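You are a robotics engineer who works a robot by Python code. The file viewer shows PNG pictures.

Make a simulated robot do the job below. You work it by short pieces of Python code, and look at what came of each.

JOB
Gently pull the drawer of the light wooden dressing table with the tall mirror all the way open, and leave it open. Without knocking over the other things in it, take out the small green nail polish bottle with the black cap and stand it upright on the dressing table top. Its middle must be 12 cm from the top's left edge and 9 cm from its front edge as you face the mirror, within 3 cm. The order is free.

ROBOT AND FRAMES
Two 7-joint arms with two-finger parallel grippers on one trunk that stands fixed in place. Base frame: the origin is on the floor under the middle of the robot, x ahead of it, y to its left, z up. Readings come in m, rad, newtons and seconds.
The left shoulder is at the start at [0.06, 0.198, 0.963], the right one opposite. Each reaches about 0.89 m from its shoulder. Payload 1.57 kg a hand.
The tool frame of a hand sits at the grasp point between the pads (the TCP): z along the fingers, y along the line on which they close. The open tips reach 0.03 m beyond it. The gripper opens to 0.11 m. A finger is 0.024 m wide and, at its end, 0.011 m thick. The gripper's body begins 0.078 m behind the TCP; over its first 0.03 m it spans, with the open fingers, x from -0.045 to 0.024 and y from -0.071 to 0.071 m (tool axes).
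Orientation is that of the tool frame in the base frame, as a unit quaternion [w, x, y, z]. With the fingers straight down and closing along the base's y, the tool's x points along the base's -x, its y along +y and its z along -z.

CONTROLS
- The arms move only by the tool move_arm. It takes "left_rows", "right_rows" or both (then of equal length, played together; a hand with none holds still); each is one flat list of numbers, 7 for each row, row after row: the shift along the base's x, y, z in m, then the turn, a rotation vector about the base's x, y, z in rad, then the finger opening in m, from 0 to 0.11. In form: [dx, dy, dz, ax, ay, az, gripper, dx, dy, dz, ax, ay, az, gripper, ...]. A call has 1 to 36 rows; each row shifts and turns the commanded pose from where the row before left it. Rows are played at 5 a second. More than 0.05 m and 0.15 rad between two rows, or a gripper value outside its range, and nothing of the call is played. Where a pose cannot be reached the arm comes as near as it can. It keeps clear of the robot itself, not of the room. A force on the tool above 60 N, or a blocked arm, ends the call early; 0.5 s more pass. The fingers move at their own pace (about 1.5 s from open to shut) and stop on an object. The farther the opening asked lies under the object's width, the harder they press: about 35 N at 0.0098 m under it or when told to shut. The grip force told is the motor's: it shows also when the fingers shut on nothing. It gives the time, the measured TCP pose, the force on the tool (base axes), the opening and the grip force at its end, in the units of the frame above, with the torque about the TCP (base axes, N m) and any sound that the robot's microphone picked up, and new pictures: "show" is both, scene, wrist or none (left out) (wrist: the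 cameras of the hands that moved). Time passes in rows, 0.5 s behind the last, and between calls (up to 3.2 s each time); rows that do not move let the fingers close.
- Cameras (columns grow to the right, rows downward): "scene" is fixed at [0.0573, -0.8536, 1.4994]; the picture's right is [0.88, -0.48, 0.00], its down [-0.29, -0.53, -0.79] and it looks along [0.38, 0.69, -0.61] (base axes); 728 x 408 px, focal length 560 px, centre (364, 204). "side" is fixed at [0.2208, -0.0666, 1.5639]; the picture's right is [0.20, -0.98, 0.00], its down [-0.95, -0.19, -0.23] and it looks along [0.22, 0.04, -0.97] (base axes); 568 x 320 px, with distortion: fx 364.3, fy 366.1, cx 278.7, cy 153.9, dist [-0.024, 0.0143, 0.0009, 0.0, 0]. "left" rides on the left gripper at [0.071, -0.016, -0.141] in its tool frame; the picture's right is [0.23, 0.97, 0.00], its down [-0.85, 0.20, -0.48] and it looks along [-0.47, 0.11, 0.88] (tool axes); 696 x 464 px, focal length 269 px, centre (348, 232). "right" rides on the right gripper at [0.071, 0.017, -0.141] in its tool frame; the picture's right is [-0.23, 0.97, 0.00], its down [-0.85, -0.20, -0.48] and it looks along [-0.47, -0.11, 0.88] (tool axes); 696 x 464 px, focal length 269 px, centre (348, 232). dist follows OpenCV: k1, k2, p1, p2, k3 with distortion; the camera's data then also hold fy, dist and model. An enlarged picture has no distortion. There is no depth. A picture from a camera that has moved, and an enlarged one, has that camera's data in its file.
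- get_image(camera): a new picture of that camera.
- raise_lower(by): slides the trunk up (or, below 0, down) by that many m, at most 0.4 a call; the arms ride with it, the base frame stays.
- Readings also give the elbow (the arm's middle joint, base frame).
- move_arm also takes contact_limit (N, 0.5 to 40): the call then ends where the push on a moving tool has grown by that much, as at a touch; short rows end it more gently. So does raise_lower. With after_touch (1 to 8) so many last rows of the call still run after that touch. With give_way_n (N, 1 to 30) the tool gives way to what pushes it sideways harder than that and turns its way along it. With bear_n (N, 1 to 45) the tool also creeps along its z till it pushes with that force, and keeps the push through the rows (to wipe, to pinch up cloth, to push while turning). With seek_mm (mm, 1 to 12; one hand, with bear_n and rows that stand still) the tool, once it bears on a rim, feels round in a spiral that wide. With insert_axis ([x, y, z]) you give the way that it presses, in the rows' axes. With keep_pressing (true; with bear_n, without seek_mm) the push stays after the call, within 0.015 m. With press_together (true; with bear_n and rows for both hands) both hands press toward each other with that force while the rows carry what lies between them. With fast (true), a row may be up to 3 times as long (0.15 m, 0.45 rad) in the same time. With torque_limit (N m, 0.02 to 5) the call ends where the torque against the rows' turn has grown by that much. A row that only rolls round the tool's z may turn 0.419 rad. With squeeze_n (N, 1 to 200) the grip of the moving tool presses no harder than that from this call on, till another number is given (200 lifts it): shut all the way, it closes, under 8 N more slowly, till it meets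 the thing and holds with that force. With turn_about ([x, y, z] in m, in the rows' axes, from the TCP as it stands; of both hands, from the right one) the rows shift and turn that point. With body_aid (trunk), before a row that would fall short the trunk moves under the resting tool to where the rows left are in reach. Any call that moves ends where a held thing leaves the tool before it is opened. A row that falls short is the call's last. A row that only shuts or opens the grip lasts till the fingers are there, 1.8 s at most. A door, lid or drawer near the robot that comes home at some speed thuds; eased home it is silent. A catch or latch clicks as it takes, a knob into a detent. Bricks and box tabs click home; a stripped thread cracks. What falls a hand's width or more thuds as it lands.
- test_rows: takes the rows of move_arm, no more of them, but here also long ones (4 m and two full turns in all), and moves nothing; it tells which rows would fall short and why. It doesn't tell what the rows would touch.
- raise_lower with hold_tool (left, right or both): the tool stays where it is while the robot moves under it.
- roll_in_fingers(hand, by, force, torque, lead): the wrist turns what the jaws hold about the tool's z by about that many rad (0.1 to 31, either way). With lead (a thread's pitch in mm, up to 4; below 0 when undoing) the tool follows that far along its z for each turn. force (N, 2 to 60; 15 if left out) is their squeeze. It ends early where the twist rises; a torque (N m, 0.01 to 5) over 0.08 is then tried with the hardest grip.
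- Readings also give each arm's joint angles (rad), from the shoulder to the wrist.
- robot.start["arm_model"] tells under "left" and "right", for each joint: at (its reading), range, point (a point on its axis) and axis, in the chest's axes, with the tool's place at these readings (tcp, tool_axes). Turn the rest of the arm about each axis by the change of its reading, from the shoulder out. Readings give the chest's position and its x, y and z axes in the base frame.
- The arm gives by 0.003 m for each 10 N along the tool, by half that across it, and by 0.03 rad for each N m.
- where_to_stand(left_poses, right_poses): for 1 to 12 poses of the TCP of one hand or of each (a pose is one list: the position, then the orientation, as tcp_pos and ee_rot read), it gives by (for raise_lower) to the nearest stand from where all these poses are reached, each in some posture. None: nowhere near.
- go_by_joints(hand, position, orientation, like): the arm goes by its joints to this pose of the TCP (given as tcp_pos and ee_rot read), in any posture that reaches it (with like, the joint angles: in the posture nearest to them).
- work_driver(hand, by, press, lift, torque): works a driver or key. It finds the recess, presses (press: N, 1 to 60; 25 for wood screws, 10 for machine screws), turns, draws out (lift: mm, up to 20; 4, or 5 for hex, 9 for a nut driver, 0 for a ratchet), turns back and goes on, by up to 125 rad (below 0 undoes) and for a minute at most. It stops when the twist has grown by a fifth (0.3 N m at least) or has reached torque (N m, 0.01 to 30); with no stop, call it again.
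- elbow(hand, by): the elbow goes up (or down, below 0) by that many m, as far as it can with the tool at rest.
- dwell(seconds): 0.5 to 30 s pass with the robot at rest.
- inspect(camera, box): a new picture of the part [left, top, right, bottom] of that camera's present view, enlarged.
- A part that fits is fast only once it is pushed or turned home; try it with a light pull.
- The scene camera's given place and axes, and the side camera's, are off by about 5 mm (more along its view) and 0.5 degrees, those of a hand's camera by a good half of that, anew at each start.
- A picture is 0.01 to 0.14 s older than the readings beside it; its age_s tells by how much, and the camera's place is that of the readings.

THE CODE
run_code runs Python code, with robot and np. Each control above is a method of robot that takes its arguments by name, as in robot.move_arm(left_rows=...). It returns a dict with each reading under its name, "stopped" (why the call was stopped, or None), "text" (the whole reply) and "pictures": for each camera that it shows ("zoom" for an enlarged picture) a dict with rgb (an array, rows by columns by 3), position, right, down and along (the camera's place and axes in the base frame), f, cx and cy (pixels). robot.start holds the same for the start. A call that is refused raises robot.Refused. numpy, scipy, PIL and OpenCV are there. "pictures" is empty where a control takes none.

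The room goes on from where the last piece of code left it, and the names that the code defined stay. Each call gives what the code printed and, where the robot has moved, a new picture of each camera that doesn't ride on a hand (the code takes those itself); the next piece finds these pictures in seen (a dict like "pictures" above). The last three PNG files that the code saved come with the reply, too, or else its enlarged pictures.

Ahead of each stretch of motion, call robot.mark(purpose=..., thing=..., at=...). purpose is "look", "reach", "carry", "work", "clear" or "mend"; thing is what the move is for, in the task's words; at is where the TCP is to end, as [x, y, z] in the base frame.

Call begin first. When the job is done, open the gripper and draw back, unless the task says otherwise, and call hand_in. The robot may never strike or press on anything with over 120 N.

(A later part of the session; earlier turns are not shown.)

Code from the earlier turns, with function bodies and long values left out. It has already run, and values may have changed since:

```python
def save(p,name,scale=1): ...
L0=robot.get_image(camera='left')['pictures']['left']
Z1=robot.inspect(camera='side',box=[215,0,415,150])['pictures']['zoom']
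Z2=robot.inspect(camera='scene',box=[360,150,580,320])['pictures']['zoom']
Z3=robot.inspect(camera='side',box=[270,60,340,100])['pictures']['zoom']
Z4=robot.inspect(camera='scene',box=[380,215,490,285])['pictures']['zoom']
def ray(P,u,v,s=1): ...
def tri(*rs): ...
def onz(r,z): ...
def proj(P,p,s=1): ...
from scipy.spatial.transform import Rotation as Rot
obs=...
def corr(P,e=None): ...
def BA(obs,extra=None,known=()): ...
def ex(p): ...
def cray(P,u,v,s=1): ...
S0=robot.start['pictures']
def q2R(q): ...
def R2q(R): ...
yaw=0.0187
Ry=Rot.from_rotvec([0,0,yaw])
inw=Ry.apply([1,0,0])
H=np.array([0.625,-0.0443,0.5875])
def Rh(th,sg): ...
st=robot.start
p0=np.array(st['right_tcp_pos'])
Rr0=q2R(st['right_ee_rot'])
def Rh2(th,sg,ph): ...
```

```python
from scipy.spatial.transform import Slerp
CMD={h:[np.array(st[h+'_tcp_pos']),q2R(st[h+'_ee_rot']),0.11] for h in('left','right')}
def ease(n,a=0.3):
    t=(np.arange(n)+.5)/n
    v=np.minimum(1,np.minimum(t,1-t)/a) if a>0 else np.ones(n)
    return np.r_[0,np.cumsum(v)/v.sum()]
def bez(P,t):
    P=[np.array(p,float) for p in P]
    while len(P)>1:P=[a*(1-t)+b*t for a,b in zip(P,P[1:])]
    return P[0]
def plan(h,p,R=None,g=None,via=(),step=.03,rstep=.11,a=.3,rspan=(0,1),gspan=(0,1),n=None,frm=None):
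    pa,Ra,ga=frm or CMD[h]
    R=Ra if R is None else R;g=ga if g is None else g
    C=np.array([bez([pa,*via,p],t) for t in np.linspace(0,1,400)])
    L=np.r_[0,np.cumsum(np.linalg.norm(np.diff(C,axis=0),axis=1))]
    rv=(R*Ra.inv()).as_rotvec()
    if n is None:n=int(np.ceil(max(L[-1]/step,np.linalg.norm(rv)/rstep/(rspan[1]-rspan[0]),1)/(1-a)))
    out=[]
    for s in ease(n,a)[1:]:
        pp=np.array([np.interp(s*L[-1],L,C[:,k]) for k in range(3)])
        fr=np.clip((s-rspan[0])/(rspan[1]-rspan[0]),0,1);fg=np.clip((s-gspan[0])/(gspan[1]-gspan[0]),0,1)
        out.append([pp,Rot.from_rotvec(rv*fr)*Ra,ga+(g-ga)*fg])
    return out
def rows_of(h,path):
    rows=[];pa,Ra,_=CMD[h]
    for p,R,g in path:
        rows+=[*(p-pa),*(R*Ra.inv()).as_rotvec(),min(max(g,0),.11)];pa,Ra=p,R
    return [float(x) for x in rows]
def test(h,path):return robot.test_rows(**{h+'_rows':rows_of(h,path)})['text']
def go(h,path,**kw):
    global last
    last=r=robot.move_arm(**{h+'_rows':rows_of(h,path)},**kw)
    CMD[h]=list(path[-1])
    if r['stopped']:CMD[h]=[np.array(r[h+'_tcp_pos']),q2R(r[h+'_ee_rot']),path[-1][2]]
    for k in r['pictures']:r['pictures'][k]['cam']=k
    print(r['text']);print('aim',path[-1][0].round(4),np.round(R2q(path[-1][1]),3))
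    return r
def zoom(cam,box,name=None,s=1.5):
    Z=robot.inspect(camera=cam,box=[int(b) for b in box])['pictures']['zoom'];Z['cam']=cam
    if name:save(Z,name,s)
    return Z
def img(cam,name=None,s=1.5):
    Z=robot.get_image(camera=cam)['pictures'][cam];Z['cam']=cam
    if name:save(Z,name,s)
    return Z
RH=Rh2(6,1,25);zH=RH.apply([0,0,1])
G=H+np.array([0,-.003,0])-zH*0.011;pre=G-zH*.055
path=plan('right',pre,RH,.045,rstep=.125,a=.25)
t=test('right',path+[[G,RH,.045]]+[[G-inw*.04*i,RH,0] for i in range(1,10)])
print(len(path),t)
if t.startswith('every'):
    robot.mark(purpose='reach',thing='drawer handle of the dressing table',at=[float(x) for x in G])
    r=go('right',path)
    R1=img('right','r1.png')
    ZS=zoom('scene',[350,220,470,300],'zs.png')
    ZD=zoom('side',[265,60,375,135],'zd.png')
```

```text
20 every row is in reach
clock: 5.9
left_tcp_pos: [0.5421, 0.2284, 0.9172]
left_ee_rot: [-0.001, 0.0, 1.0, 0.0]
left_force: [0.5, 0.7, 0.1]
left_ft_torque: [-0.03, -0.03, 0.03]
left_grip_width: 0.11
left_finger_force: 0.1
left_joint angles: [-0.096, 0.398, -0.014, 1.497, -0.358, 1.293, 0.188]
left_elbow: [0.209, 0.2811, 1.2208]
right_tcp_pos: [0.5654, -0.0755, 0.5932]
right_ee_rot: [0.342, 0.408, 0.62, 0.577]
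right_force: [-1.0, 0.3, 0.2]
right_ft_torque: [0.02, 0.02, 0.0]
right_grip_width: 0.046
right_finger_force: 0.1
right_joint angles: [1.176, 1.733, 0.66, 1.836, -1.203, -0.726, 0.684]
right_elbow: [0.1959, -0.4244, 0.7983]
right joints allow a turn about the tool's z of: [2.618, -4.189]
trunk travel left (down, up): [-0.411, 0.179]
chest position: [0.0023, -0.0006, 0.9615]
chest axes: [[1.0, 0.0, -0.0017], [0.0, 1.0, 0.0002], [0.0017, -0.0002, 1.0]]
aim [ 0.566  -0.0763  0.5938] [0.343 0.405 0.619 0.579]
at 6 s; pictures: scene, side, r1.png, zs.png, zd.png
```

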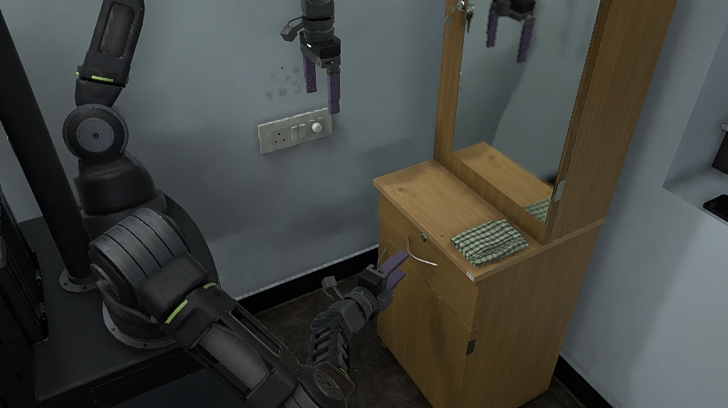

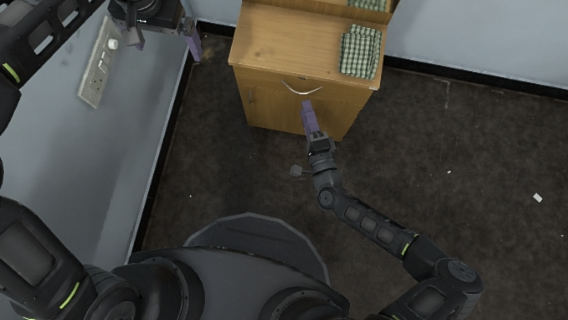

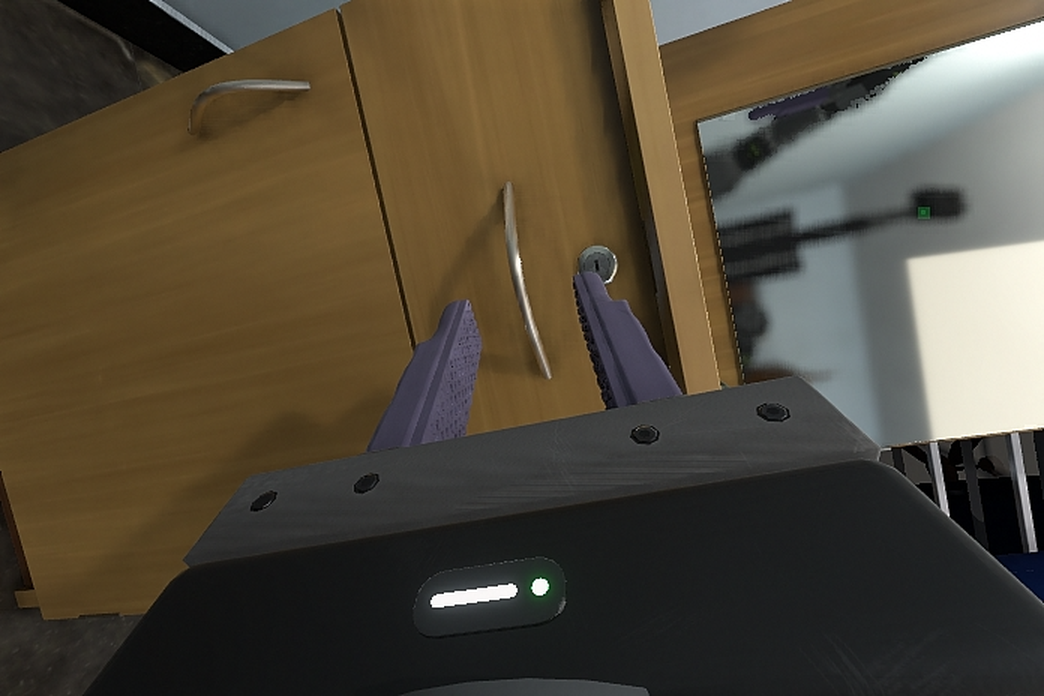

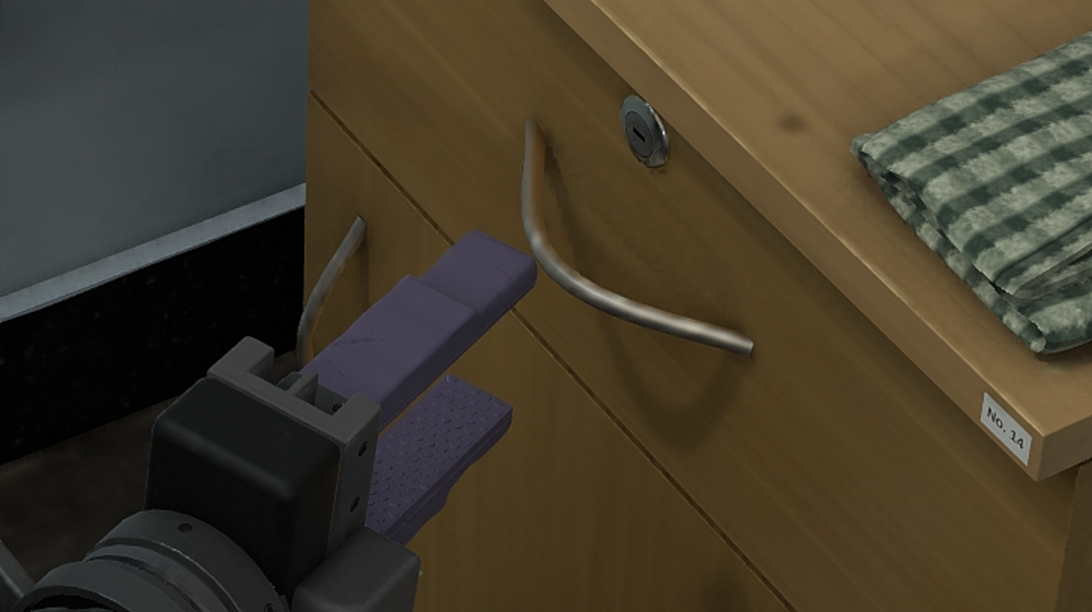

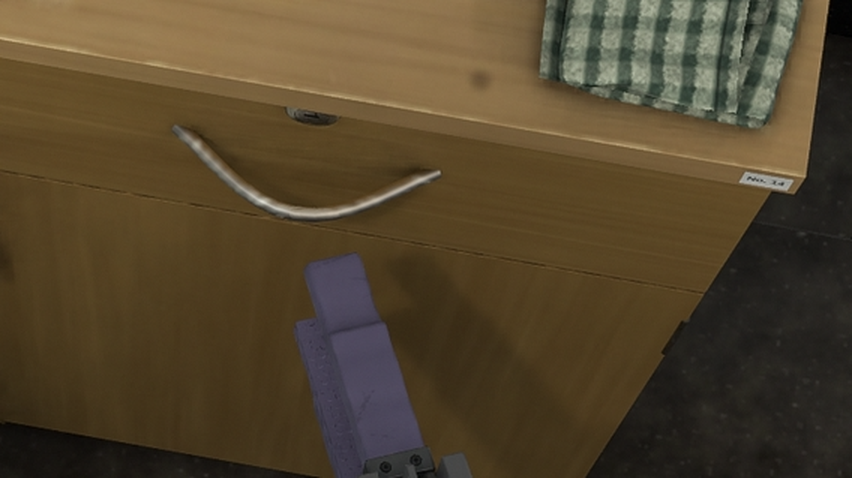

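```python
obs['hL'].append((R1,508,183,1.5));obs['hR'].append((R1,548,378,1.5));obs['lock'].append((R1,597,265,1.5))
obs['dh'].append((R1,310,86,1.5));obs['gapL'].append((R1,338,10,1.5))
obs['FR'].append((ZD,806,176,1.5));obs['FRb'].append((ZD,795,194,1.5))
pts=BA(obs,ex)
zh=pts['hL'][2]
print(onz(cray(Z3,365,398,1.5),zh),onz(cray(Z4,338,349,1.5),zh))
tp=np.array(last['right_tcp_pos']);Rt=q2R(last['right_ee_rot'])
for sx in(-1,1):
    c=tp+Rt.apply([.012*sx,-.023,.03]);print(proj(corr(ZS),c,1.5),proj(corr(ZD),c,1.5),proj(corr(R1),c,1.5))
for sx in(-1,1):print(G+RH.apply([.012*sx,.034,.03]))
```

```text
scene [-0.0018  0.0014  0.0039 -0.0023 -0.0023  0.0042]
side [-0.0019 -0.0001  0.003  -0.0035 -0.0012 -0.0062]
left [ 0.0018  0.0029  0.0043 -0.0032  0.0024 -0.0014]
right [-0.0008 -0.0006 -0.0017  0.0007 -0.0023 -0.0005]
hL [0.6572 0.0189 0.5841] [0.0021 0.001  0.0017]
hR [ 0.6596 -0.1029  0.5841] [0.002  0.0011 0.0017]
knot [ 0.6616 -0.108   0.6778] [0.002  0.0011 0.0016]
FL [0.6389 0.1582 0.6779] [0.002  0.0012 0.0016]
FLb [0.6387 0.158  0.6612] [0.002  0.0012 0.0017]
FR [ 0.6464 -0.2451  0.6779] [0.0021 0.0014 0.0016]
FRb [ 0.6464 -0.2451  0.661 ] [0.0021 0.0014 0.0017]
gapL [0.6559 0.1562 0.4972] [0.0022 0.0013 0.0021]
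dh [0.6555 0.1174 0.4653] [0.0022 0.0013 0.0023]
knot2 [0.6733 0.0849 0.6779] [0.0022 0.0013 0.0017]
lock [ 0.6558 -0.042   0.6264] [0.0021 0.0011 0.0016]
cost 10.157401259531998 56
[ 0.628  -0.0433  0.5841] [ 0.6274 -0.0426  0.5841]
[517.20134726 403.79091398] [346.14652891 307.66722345] [482.22962728 343.05988628]
[451.23920759 369.59488501] [294.99653766 319.04739486] [467.82484325 297.49017032]
[ 0.65077184 -0.04966445  0.61898367]
[ 0.6402796  -0.02810549  0.62004389]
at 6 s; pictures: none, as the robot has not moved
```

```python
H=np.array([0.6276,-0.042,0.5842])
G=H+np.array([0,-.003,0])-zH*0.012
robot.mark(purpose='reach',thing='drawer handle of the dressing table',at=[float(x) for x in G])
path=plan('right',G,RH,.028,step=.012)
path+=[[G,RH,0.0]]
r=go('right',path)
R2=img('right','r1.png')
ZS=zoom('scene',[350,220,470,300],'zs.png')
ZD=zoom('side',[265,60,375,135],'zd.png')
```

```text
clock: 8.8
left_tcp_pos: [0.5421, 0.2281, 0.9171]
left_ee_rot: [-0.001, 0.0, 1.0, 0.0]
left_force: [-0.1, 0.1, 0.1]
left_ft_torque: [0.0, -0.02, 0.01]
left_grip_width: 0.11
left_finger_force: 0.1
left_joint angles: [-0.096, 0.394, -0.014, 1.501, -0.358, 1.293, 0.19]
left_elbow: [0.2089, 0.2798, 1.2223]
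right_tcp_pos: [0.6159, -0.0499, 0.5842]
right_ee_rot: [0.343, 0.405, 0.62, 0.578]
right_force: [-0.8, 0.0, -5.3]
right_ft_torque: [0.09, -0.01, 0.02]
right_grip_width: 0.007
right_finger_force: 34.9
right_joint angles: [1.033, 1.815, 0.73, 1.646, -1.176, -0.686, 0.726]
right_elbow: [0.2304, -0.3864, 0.7884]
right joints allow a turn about the tool's z of: [2.443, -4.363]
trunk travel left (down, up): [-0.411, 0.179]
chest position: [0.0016, 0.0006, 0.963]
chest axes: [[1.0, 0.0, -0.0025], [0.0, 1.0, 0.0001], [0.0025, -0.0001, 1.0]]
aim [ 0.6169 -0.0503  0.5853] [0.343 0.405 0.619 0.579]
at 9 s; pictures: scene, side, r1.png, zs.png, zd.png
```

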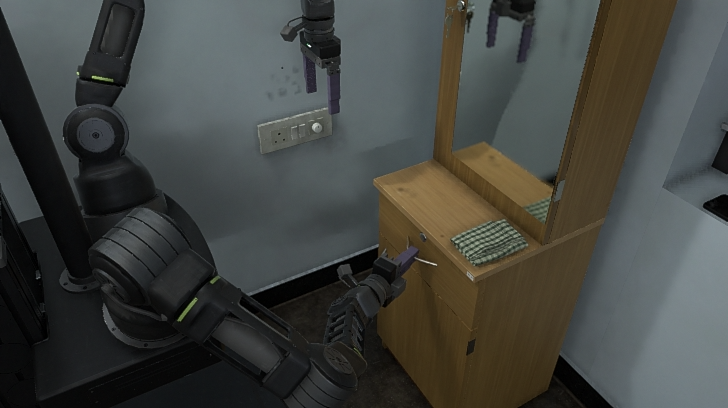

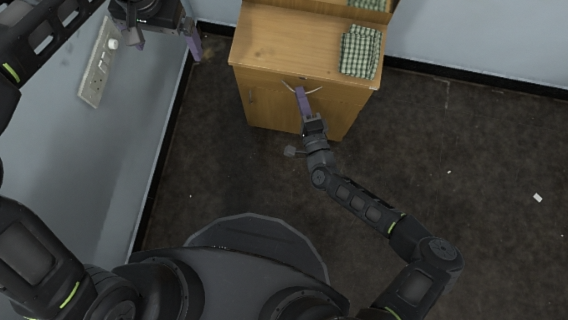

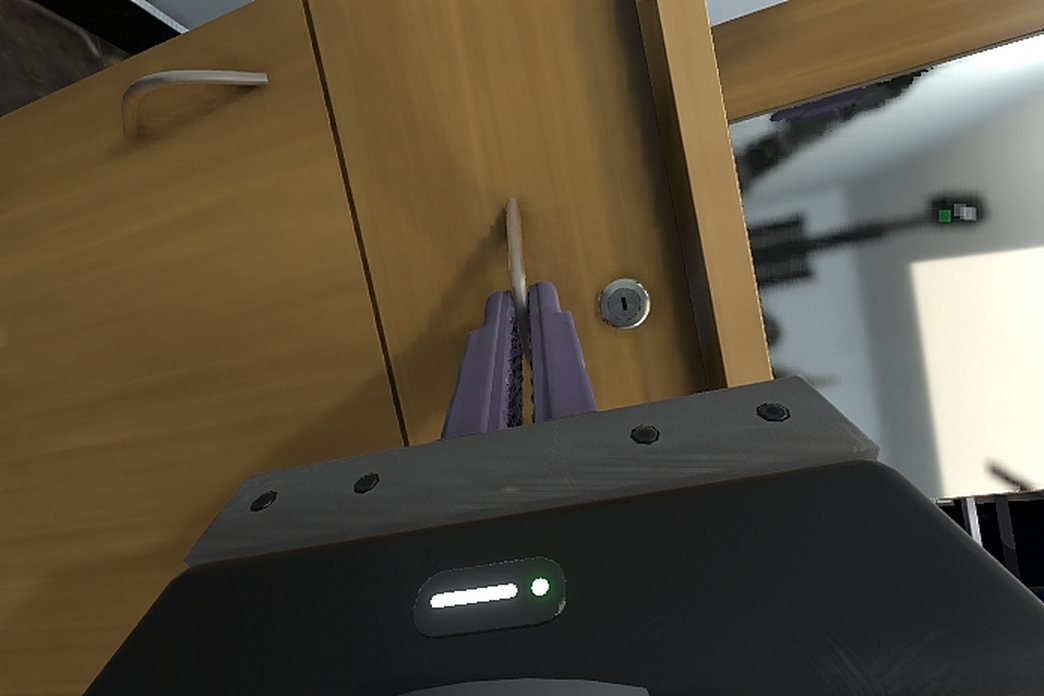

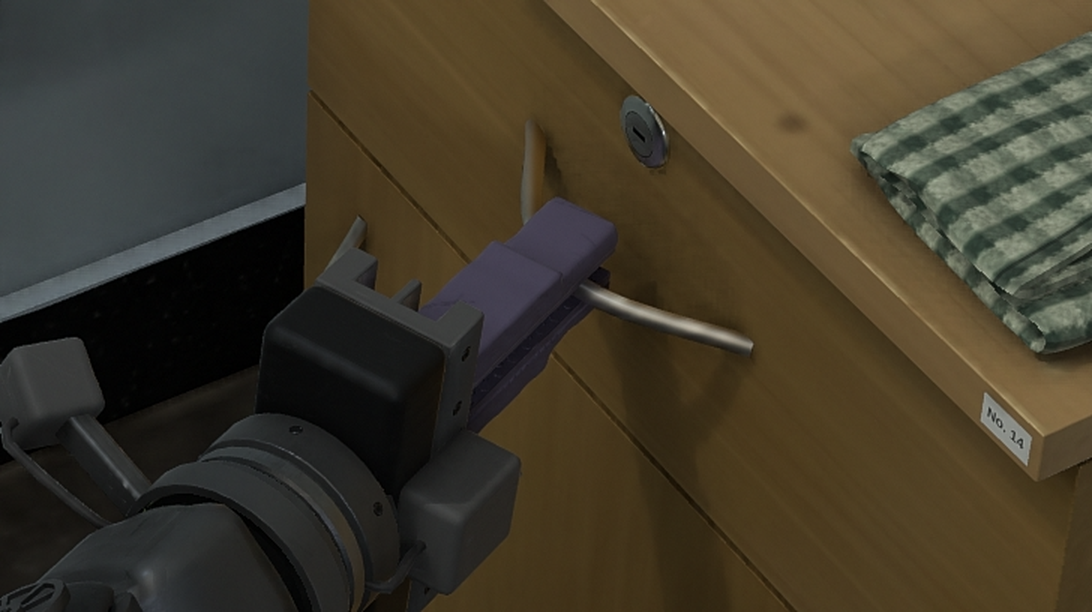

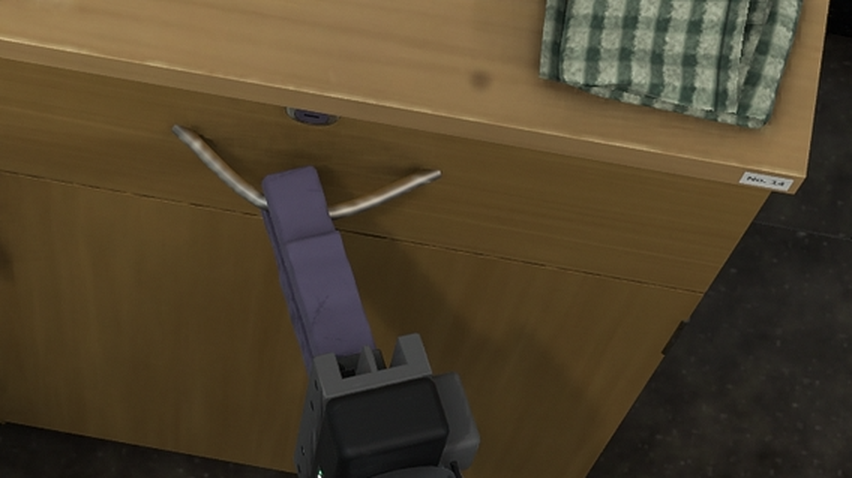

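```python
ds=np.cumsum([.001,.002,.003,.004]+[.0105]*32)
G2=G+np.array([0,0,-.0007])
path=[[G2-inw*d,RH,0.0] for d in ds]
t=test('right',path);print(t)
robot.mark(purpose='work',thing='drawer of the dressing table',at=[float(x) for x in G2-inw*.27])
r=go('right',path,contact_limit=16)
print('travel',(G-np.array(r['right_tcp_pos']))@inw)
R3=img('right','r1.png')
L1=img('left','l1.png')
ZD=zoom('side',[200,50,400,200],'zd.png',2)
```

```text
every row is in reach
clock: 20.8
left_tcp_pos: [0.5419, 0.2282, 0.9169]
left_ee_rot: [-0.001, 0.0, 1.0, 0.0]
left_force: [-0.1, -0.1, 0.6]
left_ft_torque: [0.01, 0.01, 0.03]
left_grip_width: 0.11
left_finger_force: 0.1
left_joint angles: [-0.096, 0.398, -0.014, 1.499, -0.358, 1.293, 0.188]
left_elbow: [0.2144, 0.2743, 1.2194]
right_tcp_pos: [0.3548, -0.0529, 0.5836]
right_ee_rot: [0.344, 0.405, 0.619, 0.578]
right_force: [-0.6, 3.0, -3.7]
right_ft_torque: [0.09, 0.04, 0.01]
right_grip_width: 0.007
right_finger_force: 35.0
right_joint angles: [1.442, 1.733, 0.195, 2.168, -1.485, -1.052, 0.497]
right_elbow: [0.1051, -0.4453, 0.7827]
right joints allow a turn about the tool's z of: [2.443, -3.491]
trunk travel left (down, up): [-0.411, 0.179]
chest position: [0.0013, -0.0, 0.9633]
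chest axes: [[1.0, -0.0001, -0.0016], [0.0001, 1.0, 0.0], [0.0016, 0.0, 1.0]]
stopped in row 30 (right hand): the force on the tool changed by as much as was asked; the commanded pose now lies on the row's line, as far along as the tool got
aim [ 0.2709 -0.0567  0.5846] [0.343 0.405 0.619 0.579]
travel 0.2620839098063263
at 21 s; pictures: scene, side, r1.png, l1.png, zd.png
```

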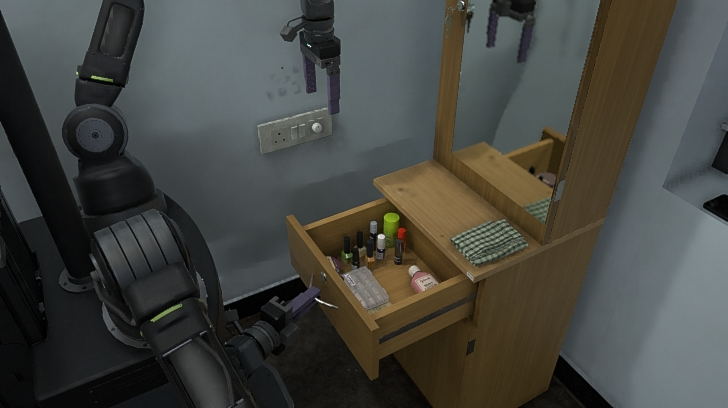

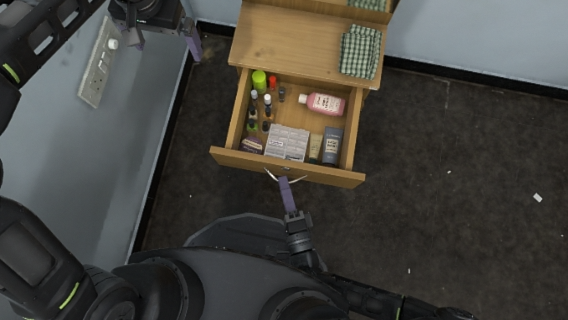

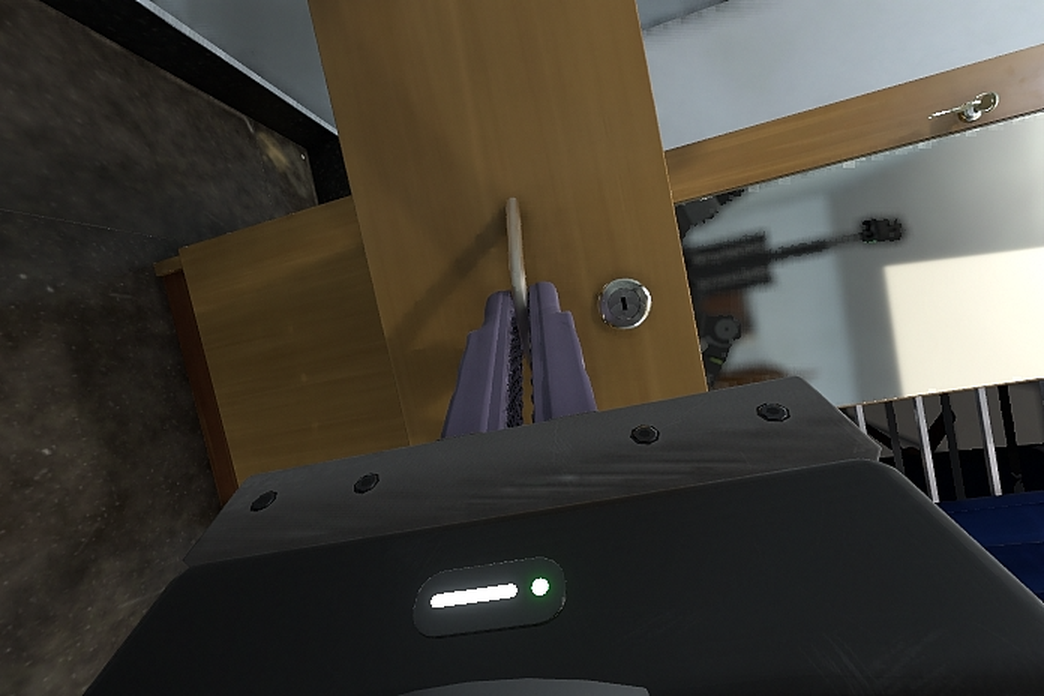

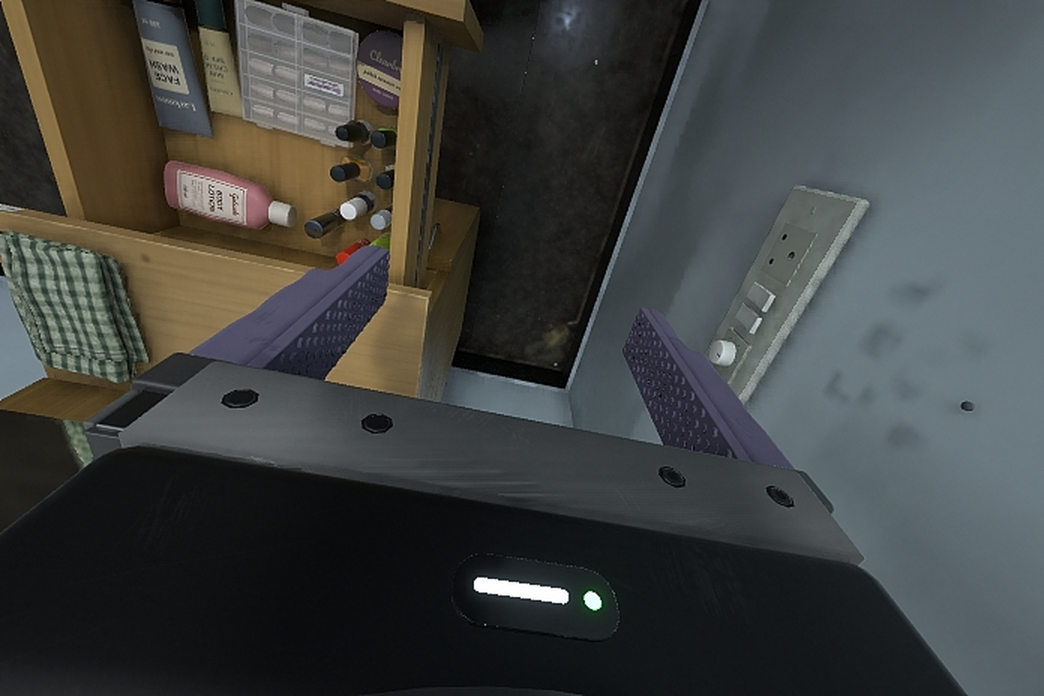

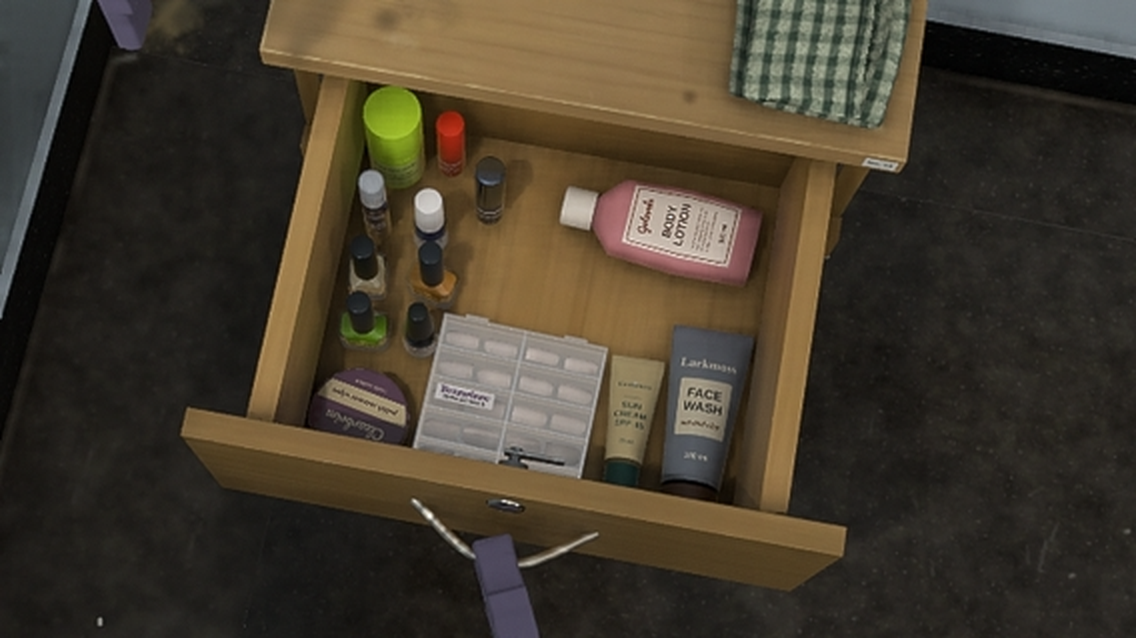

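```python
A1=zoom('side',[215,95,295,150],'a1.png',2)
A2=zoom('scene',[315,208,425,283],'a2.png',1.5)
A3=zoom('left',[195,60,311,160],'a3.png',1.5)
```

```text
at 21 s; pictures: a1.png, a2.png, a3.png
```

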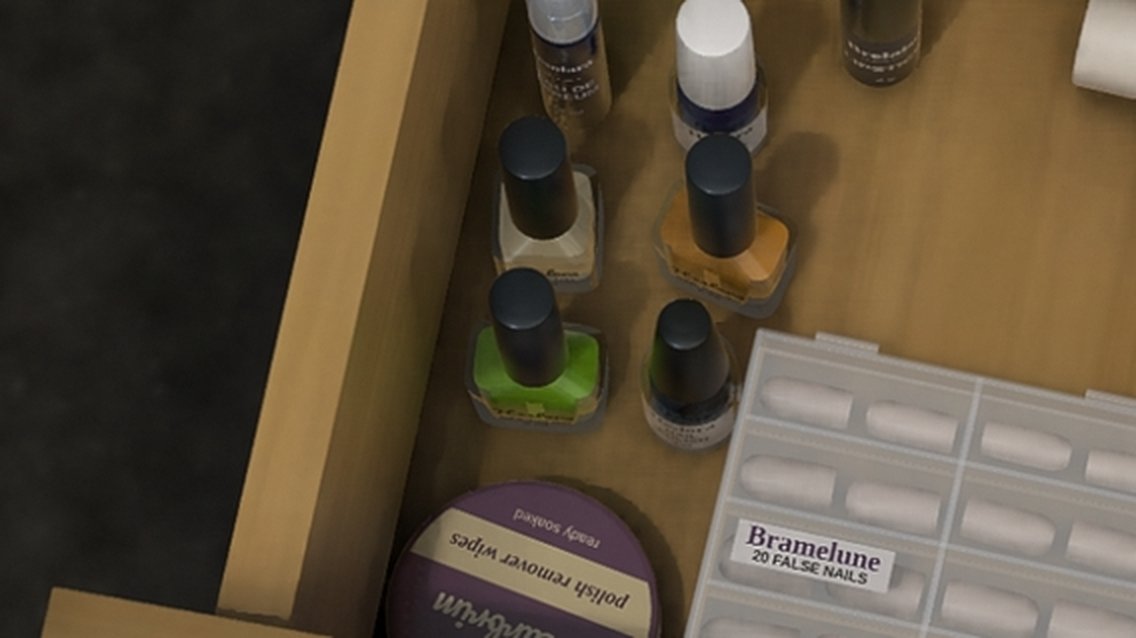

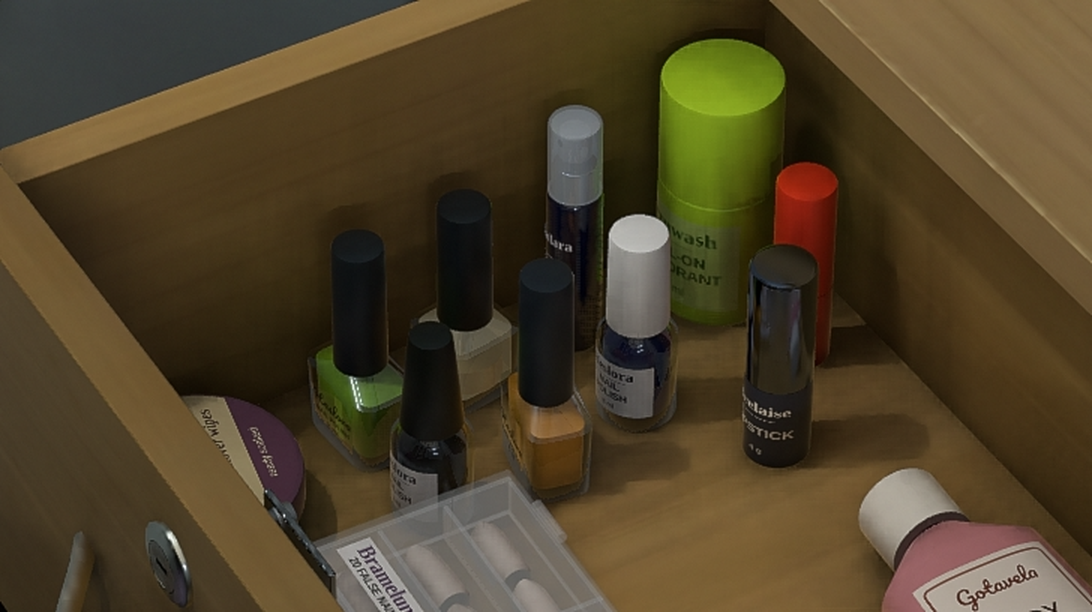

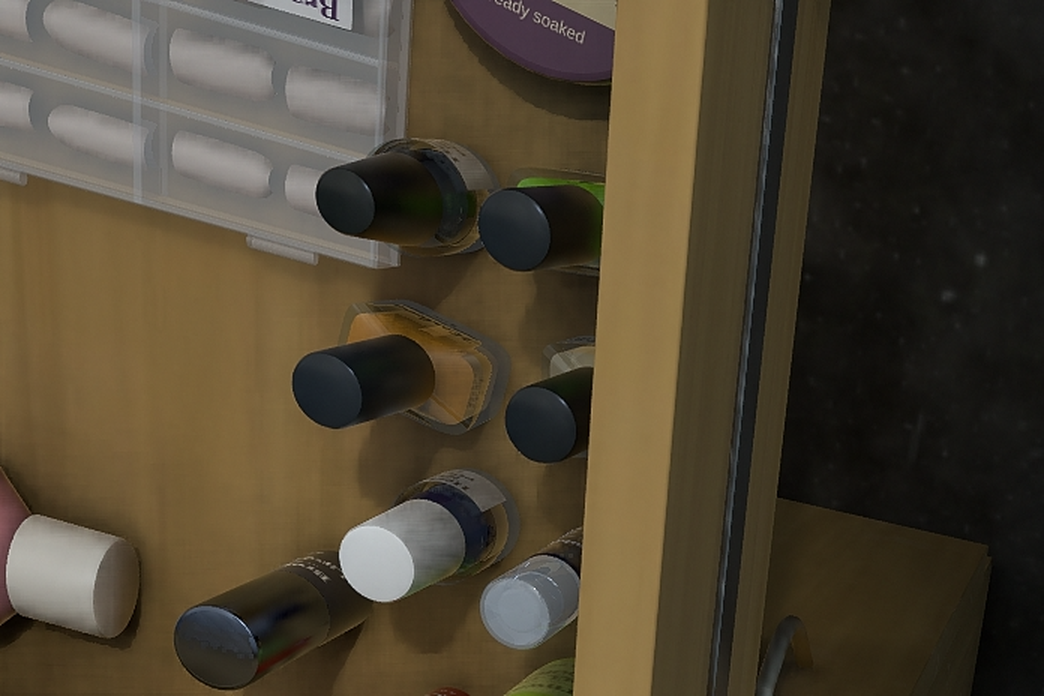

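```python
obs.update({
'green':[(A1,521,298,2),(A2,357,246,1.5),(A3,514,229,1.5)],
'beige':[(A1,533,148,2),(A2,464,206,1.5),(A3,540,424,1.5)],
'orange':[(A1,719,166,2),(A2,546,276,1.5),(A3,327,389,1.5)],
'dark':[(A1,684,324,2),(A2,431,336,1.5),(A3,345,201,1.5)],
'white':[(A1,712,28,2),(A2,638,234,1.5),(A3,376,563,1.5)],
'perf':[(A2,575,122,1.5),(A3,515,612,1.5),(ZD,371,181,2)],
'lip':[(A2,784,265,1.5),(A3,215,647,1.5),(ZD,490,170,2)],
})
obs['hL'].append((R2,513,199,1.5));obs['lock'].append((R2,623,303,1.5));obs['dh'].append((R2,267,79,1.5))
pts=BA(obs,ex)
g=pts['green']
print('cap dia',np.linalg.norm(onz(cray(A1,489,298,2),g[2])-onz(cray(A1,553,298,2),g[2])),np.linalg.norm(onz(cray(A2,331,246,1.5),g[2])-onz(cray(A2,383,246,1.5),g[2])))
def zon(r,xy):
    o,d=r;t=((np.array(xy[:2])-o[:2])@d[:2])/(d[:2]@d[:2]);return (o+t*d).round(4)
print('cap bottom',zon(cray(A2,360,359,1.5),g))
print('floor lip',zon(cray(A2,777,444,1.5),pts['lip']),'floor white',zon(cray(A2,636,406,1.5),pts['white']))
# left wall's inner top edge: plane intersection
def plane(P,a,b,s):
    o,d1=cray(P,*a,s);_,d2=cray(P,*b,s);n=np.cross(d1,d2);return o,n/np.linalg.norm(n)
def hit(r,pl):
    o,d=r;return (o+d*((pl[0]-o)@pl[1])/(d@pl[1])).round(4)
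pl=plane(A2,(20,182),(520,3),1.5)
print('wall inner',hit(cray(A1,292,617,2),pl),hit(cray(A1,427,2,2),pl),hit(cray(A3,618,2,1.5),pl),hit(cray(A3,574,690,1.5),pl))
pl=plane(A2,(3,150),(410,3),1.5)
print('wall outer',hit(cray(A1,217,607,2),pl),hit(cray(A1,354,2,2),pl))
pl=plane(A2,(3,165),(335,605),1.5)
print('front inner',hit(cray(ZD,188,408,2),pl),hit(cray(ZD,500,462,2),pl))
```

```text
scene [-0.0013  0.0016  0.004  -0.0022 -0.0024  0.0042]
side [-0.0018 -0.0005  0.003  -0.0034 -0.0014 -0.0052]
left [ 0.0023  0.0031  0.0035 -0.0037  0.0026 -0.0012]
right [-0.0006  0.     -0.0018  0.0013 -0.0029 -0.0007]
hL [0.6576 0.0191 0.5838] [0.002  0.001  0.0016]
hR [ 0.66   -0.103   0.5839] [0.002  0.0011 0.0016]
knot [ 0.6621 -0.108   0.6776] [0.002  0.0011 0.0016]
FL [0.6393 0.1585 0.6776] [0.0019 0.0012 0.0015]
FLb [0.6392 0.1584 0.6608] [0.002  0.0012 0.0016]
FR [ 0.6469 -0.2451  0.6776] [0.002  0.0013 0.0016]
FRb [ 0.6469 -0.2452  0.6606] [0.002  0.0014 0.0017]
gapL [0.6564 0.1566 0.4966] [0.0021 0.0013 0.0021]
dh [0.656  0.1178 0.4645] [0.0021 0.0012 0.0022]
knot2 [0.6739 0.0851 0.6776] [0.0021 0.0013 0.0017]
lock [ 0.6567 -0.0418  0.6257] [0.002  0.0011 0.0015]
green [0.5171 0.0751 0.5946] [0.0017 0.0011 0.002 ]
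beige [0.5569 0.0816 0.5884] [0.0018 0.0011 0.002 ]
orange [0.5595 0.0358 0.5942] [0.0018 0.0011 0.0019]
dark [0.5208 0.0363 0.5872] [0.0018 0.0011 0.002 ]
white [0.5972 0.0454 0.5876] [0.0019 0.0011 0.002 ]
perf [0.5968 0.0834 0.6046] [0.0019 0.0011 0.002 ]
lip [0.6257 0.009  0.5909] [0.0019 0.0011 0.0019]
cost 13.782993466859528 83
cap dia 0.01531698403733583 0.015579473675320308
cap bottom [0.5166 0.0753 0.5487]
floor lip [0.6261 0.0087 0.5175] floor white [0.5972 0.0454 0.5167]
wall inner [0.4202 0.1027 0.6384] [0.5699 0.1059 0.6375] [0.4701 0.1045 0.6374] [0.6018 0.1066 0.6373]
wall outer [0.4195 0.12   0.6368] [0.5665 0.1225 0.6377]
front inner [0.4117 0.1513 0.6585] [ 0.4193 -0.0385  0.6469]
at 21 s; pictures: none, as the robot has not moved
```

```python
FL=pts['FL'];e=(pts['FR']-FL);e[2]=0;e/=np.linalg.norm(e);n_in=np.array([-e[1],e[0],0])
T=FL+e*.12+n_in*.09;print('target',T)
for k in seen:seen[k]['cam']=k
print('key',tri(cray(seen['scene'],461,6),cray(R3,970,108,1.5)))
print('mirror base',onz(cray(Z1,129,3),T[2]),onz(cray(Z2,807,343,1.5),T[2]))
Rdown=Rot.from_matrix(np.diag([-1.,1,-1]))
def Rb(tilt,yw):return Rot.from_euler('z',yw,degrees=True)*Rot.from_euler('y',-tilt,degrees=True)*Rdown
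zf=0.517
for tilt in (0,15,20,25,30):
    Rg=Rb(tilt,92);Rp=Rb(tilt,-5)
    c=pts['green']-np.array([0,0,.014])
    Gg=c-Rg.apply([0,0,.016]);Gp=T+np.array([0,0,c[2]-zf])-Rp.apply([0,0,.016])
    up=np.array([0,0,1.])
    path=[[Gg+up*.06,Rg,.03],[Gg,Rg,.03],[Gg+up*.2,Rg,0],[Gp+up*.04,Rp,0],[Gp,Rp,0],[Gp-Rp.apply([0,0,.08]),Rp,.04]]
    print(tilt,Gg.round(3),Gp.round(3),test('left',path))
pr=CMD['right'][0]
for end in ([.285,-.14,.59],[.28,-.18,.59]):
    print(test('right',plan('right',np.array(end),RH,.04,via=[pr-zH*.06])))
```

```text
target [0.73157493 0.04020393 0.67757381]
key (array([0.8222, 0.1094, 1.0984]), [0.0017, 0.0017])
mirror base [0.8249 0.1618 0.6776] [ 0.8352 -0.2394  0.6776]
0 [0.517 0.075 0.597] [0.732 0.04  0.757] left hand would fall short: row 4, 5, 6 (row 4: joint 6 at its end (1 is at the shoulder); short by 0.054 m and 0.401 rad; no clear posture reaches the last pose from here; it does with the tool turned by [-0.052, -0.524, 0.0] rad about the base axes; with body_aid the robot looks for a place from which the rows are in reach)
15 [0.517 0.071 0.596] [0.727 0.041 0.757] every row is in reach
20 [0.517 0.07  0.596] [0.726 0.041 0.756] every row is in reach
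25 [0.517 0.068 0.595] [0.725 0.041 0.756] every row is in reach
30 [0.517 0.067 0.594] [0.724 0.041 0.755] every row is in reach
every row is in reach
every row is in reach
at 21 s; pictures: scene, side
```

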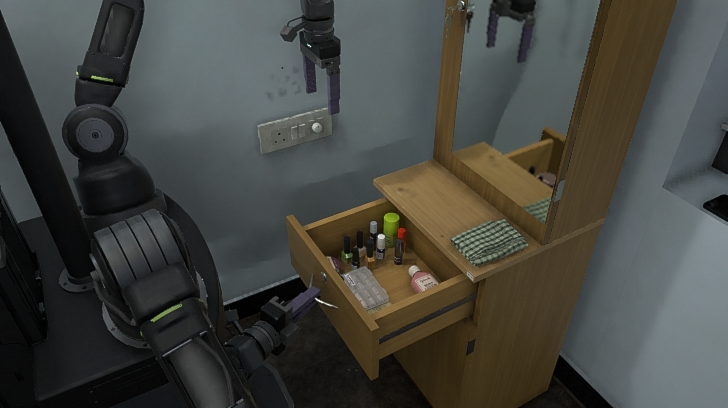

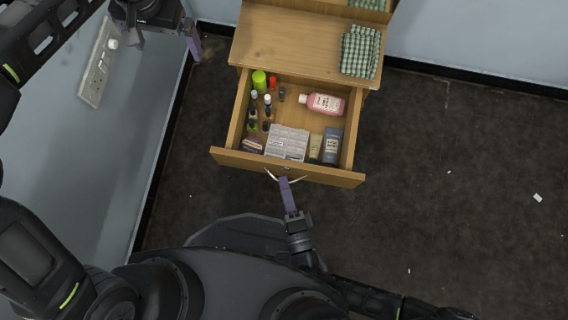

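```python
pr=CMD['right'][0];Rr=CMD['right'][1]
end=np.array([.285,-.15,.59])
path=[[pr,Rr,.034]]+plan('right',end,Rr,.045,via=[pr-zH*.06],step=.022,frm=[pr,Rr,.034])
robot.mark(purpose='clear',thing='drawer handle of the dressing table',at=[float(x) for x in end])
r=go('right',path)
Rg=Rb(20,94);Rp=Rb(20,-5)
c=pts['green']-np.array([0,0,.014])
Gg=c-Rg.apply([0,0,.016])
path=plan('left',Gg+up*.055,Rg,.029,via=[Gg+np.array([0,-.005,.2])],rspan=(0,.92),gspan=(0,.8),rstep=.125,a=.25)
t=test('left',path+[[Gg,Rg,.029]]);print(len(path),t)
if t.startswith('every'):
    robot.mark(purpose='reach',thing='small green nail polish bottle with the black cap',at=[float(x) for x in Gg])
    r=go('left',path)
    B3=zoom('left',[258,130,438,290],'b3.png',1.5)
    B1=zoom('side',[205,85,305,155],'b1.png',2)
    B2=zoom('scene',[300,185,430,283],'b2.png',1.5)
```

```text
clock: 24.6
left_tcp_pos: [0.5418, 0.2278, 0.9172]
left_ee_rot: [-0.001, 0.0, 1.0, 0.0]
left_force: [0.1, -0.2, 0.3]
left_ft_torque: [0.01, 0.0, -0.02]
left_grip_width: 0.11
left_finger_force: 0.1
left_joint angles: [-0.096, 0.4, -0.014, 1.497, -0.358, 1.293, 0.188]
left_elbow: [0.2136, 0.2785, 1.2189]
right_tcp_pos: [0.2842, -0.1522, 0.5915]
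right_ee_rot: [0.344, 0.404, 0.618, 0.58]
right_force: [0.0, -0.4, -0.6]
right_ft_torque: [0.04, 0.0, -0.04]
right_grip_width: 0.0447
right_finger_force: 0.0
right_joint angles: [1.571, 1.449, 0.019, 2.21, -1.798, -1.152, 0.778]
right_elbow: [0.0616, -0.4897, 0.858]
right joints allow a turn about the tool's z of: [2.269, -4.189]
trunk travel left (down, up): [-0.411, 0.179]
chest position: [0.0009, -0.0004, 0.9633]
chest axes: [[1.0, 0.0, -0.001], [0.0, 1.0, 0.0004], [0.001, -0.0004, 1.0]]
aim [ 0.285 -0.15   0.59 ] [0.344 0.405 0.619 0.578]
20 every row is in reach
clock: 29.6
left_tcp_pos: [0.5151, 0.0692, 0.6513]
left_ee_rot: [-0.119, 0.719, -0.673, -0.127]
left_force: [0.7, 0.1, -0.8]
left_ft_torque: [-0.03, 0.0, 0.01]
left_grip_width: 0.0292
left_finger_force: 0.1
left_joint angles: [-0.621, 1.107, -0.358, 1.536, -0.396, 0.89, 2.353]
left_elbow: [0.3, 0.0874, 1.1182]
right_tcp_pos: [0.2843, -0.1525, 0.5915]
right_ee_rot: [0.344, 0.405, 0.617, 0.581]
right_force: [-0.3, -0.3, -0.3]
right_ft_torque: [0.0, 0.01, -0.01]
right_grip_width: 0.0447
right_finger_force: 0.1
right_joint angles: [1.571, 1.449, 0.019, 2.21, -1.796, -1.152, 0.778]
right_elbow: [0.0614, -0.4895, 0.8575]
left joints allow a turn about the tool's z of: [5.76, -1.571]
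trunk travel left (down, up): [-0.411, 0.179]
chest position: [-0.0004, -0.0006, 0.9631]
chest axes: [[1.0, 0.0, -0.0011], [0.0, 1.0, 0.0012], [0.0011, -0.0012, 1.0]]
aim [0.5175 0.0696 0.6506] [ 0.118 -0.72   0.672  0.127]
at 30 s; pictures: scene, side, b3.png, b1.png, b2.png
```

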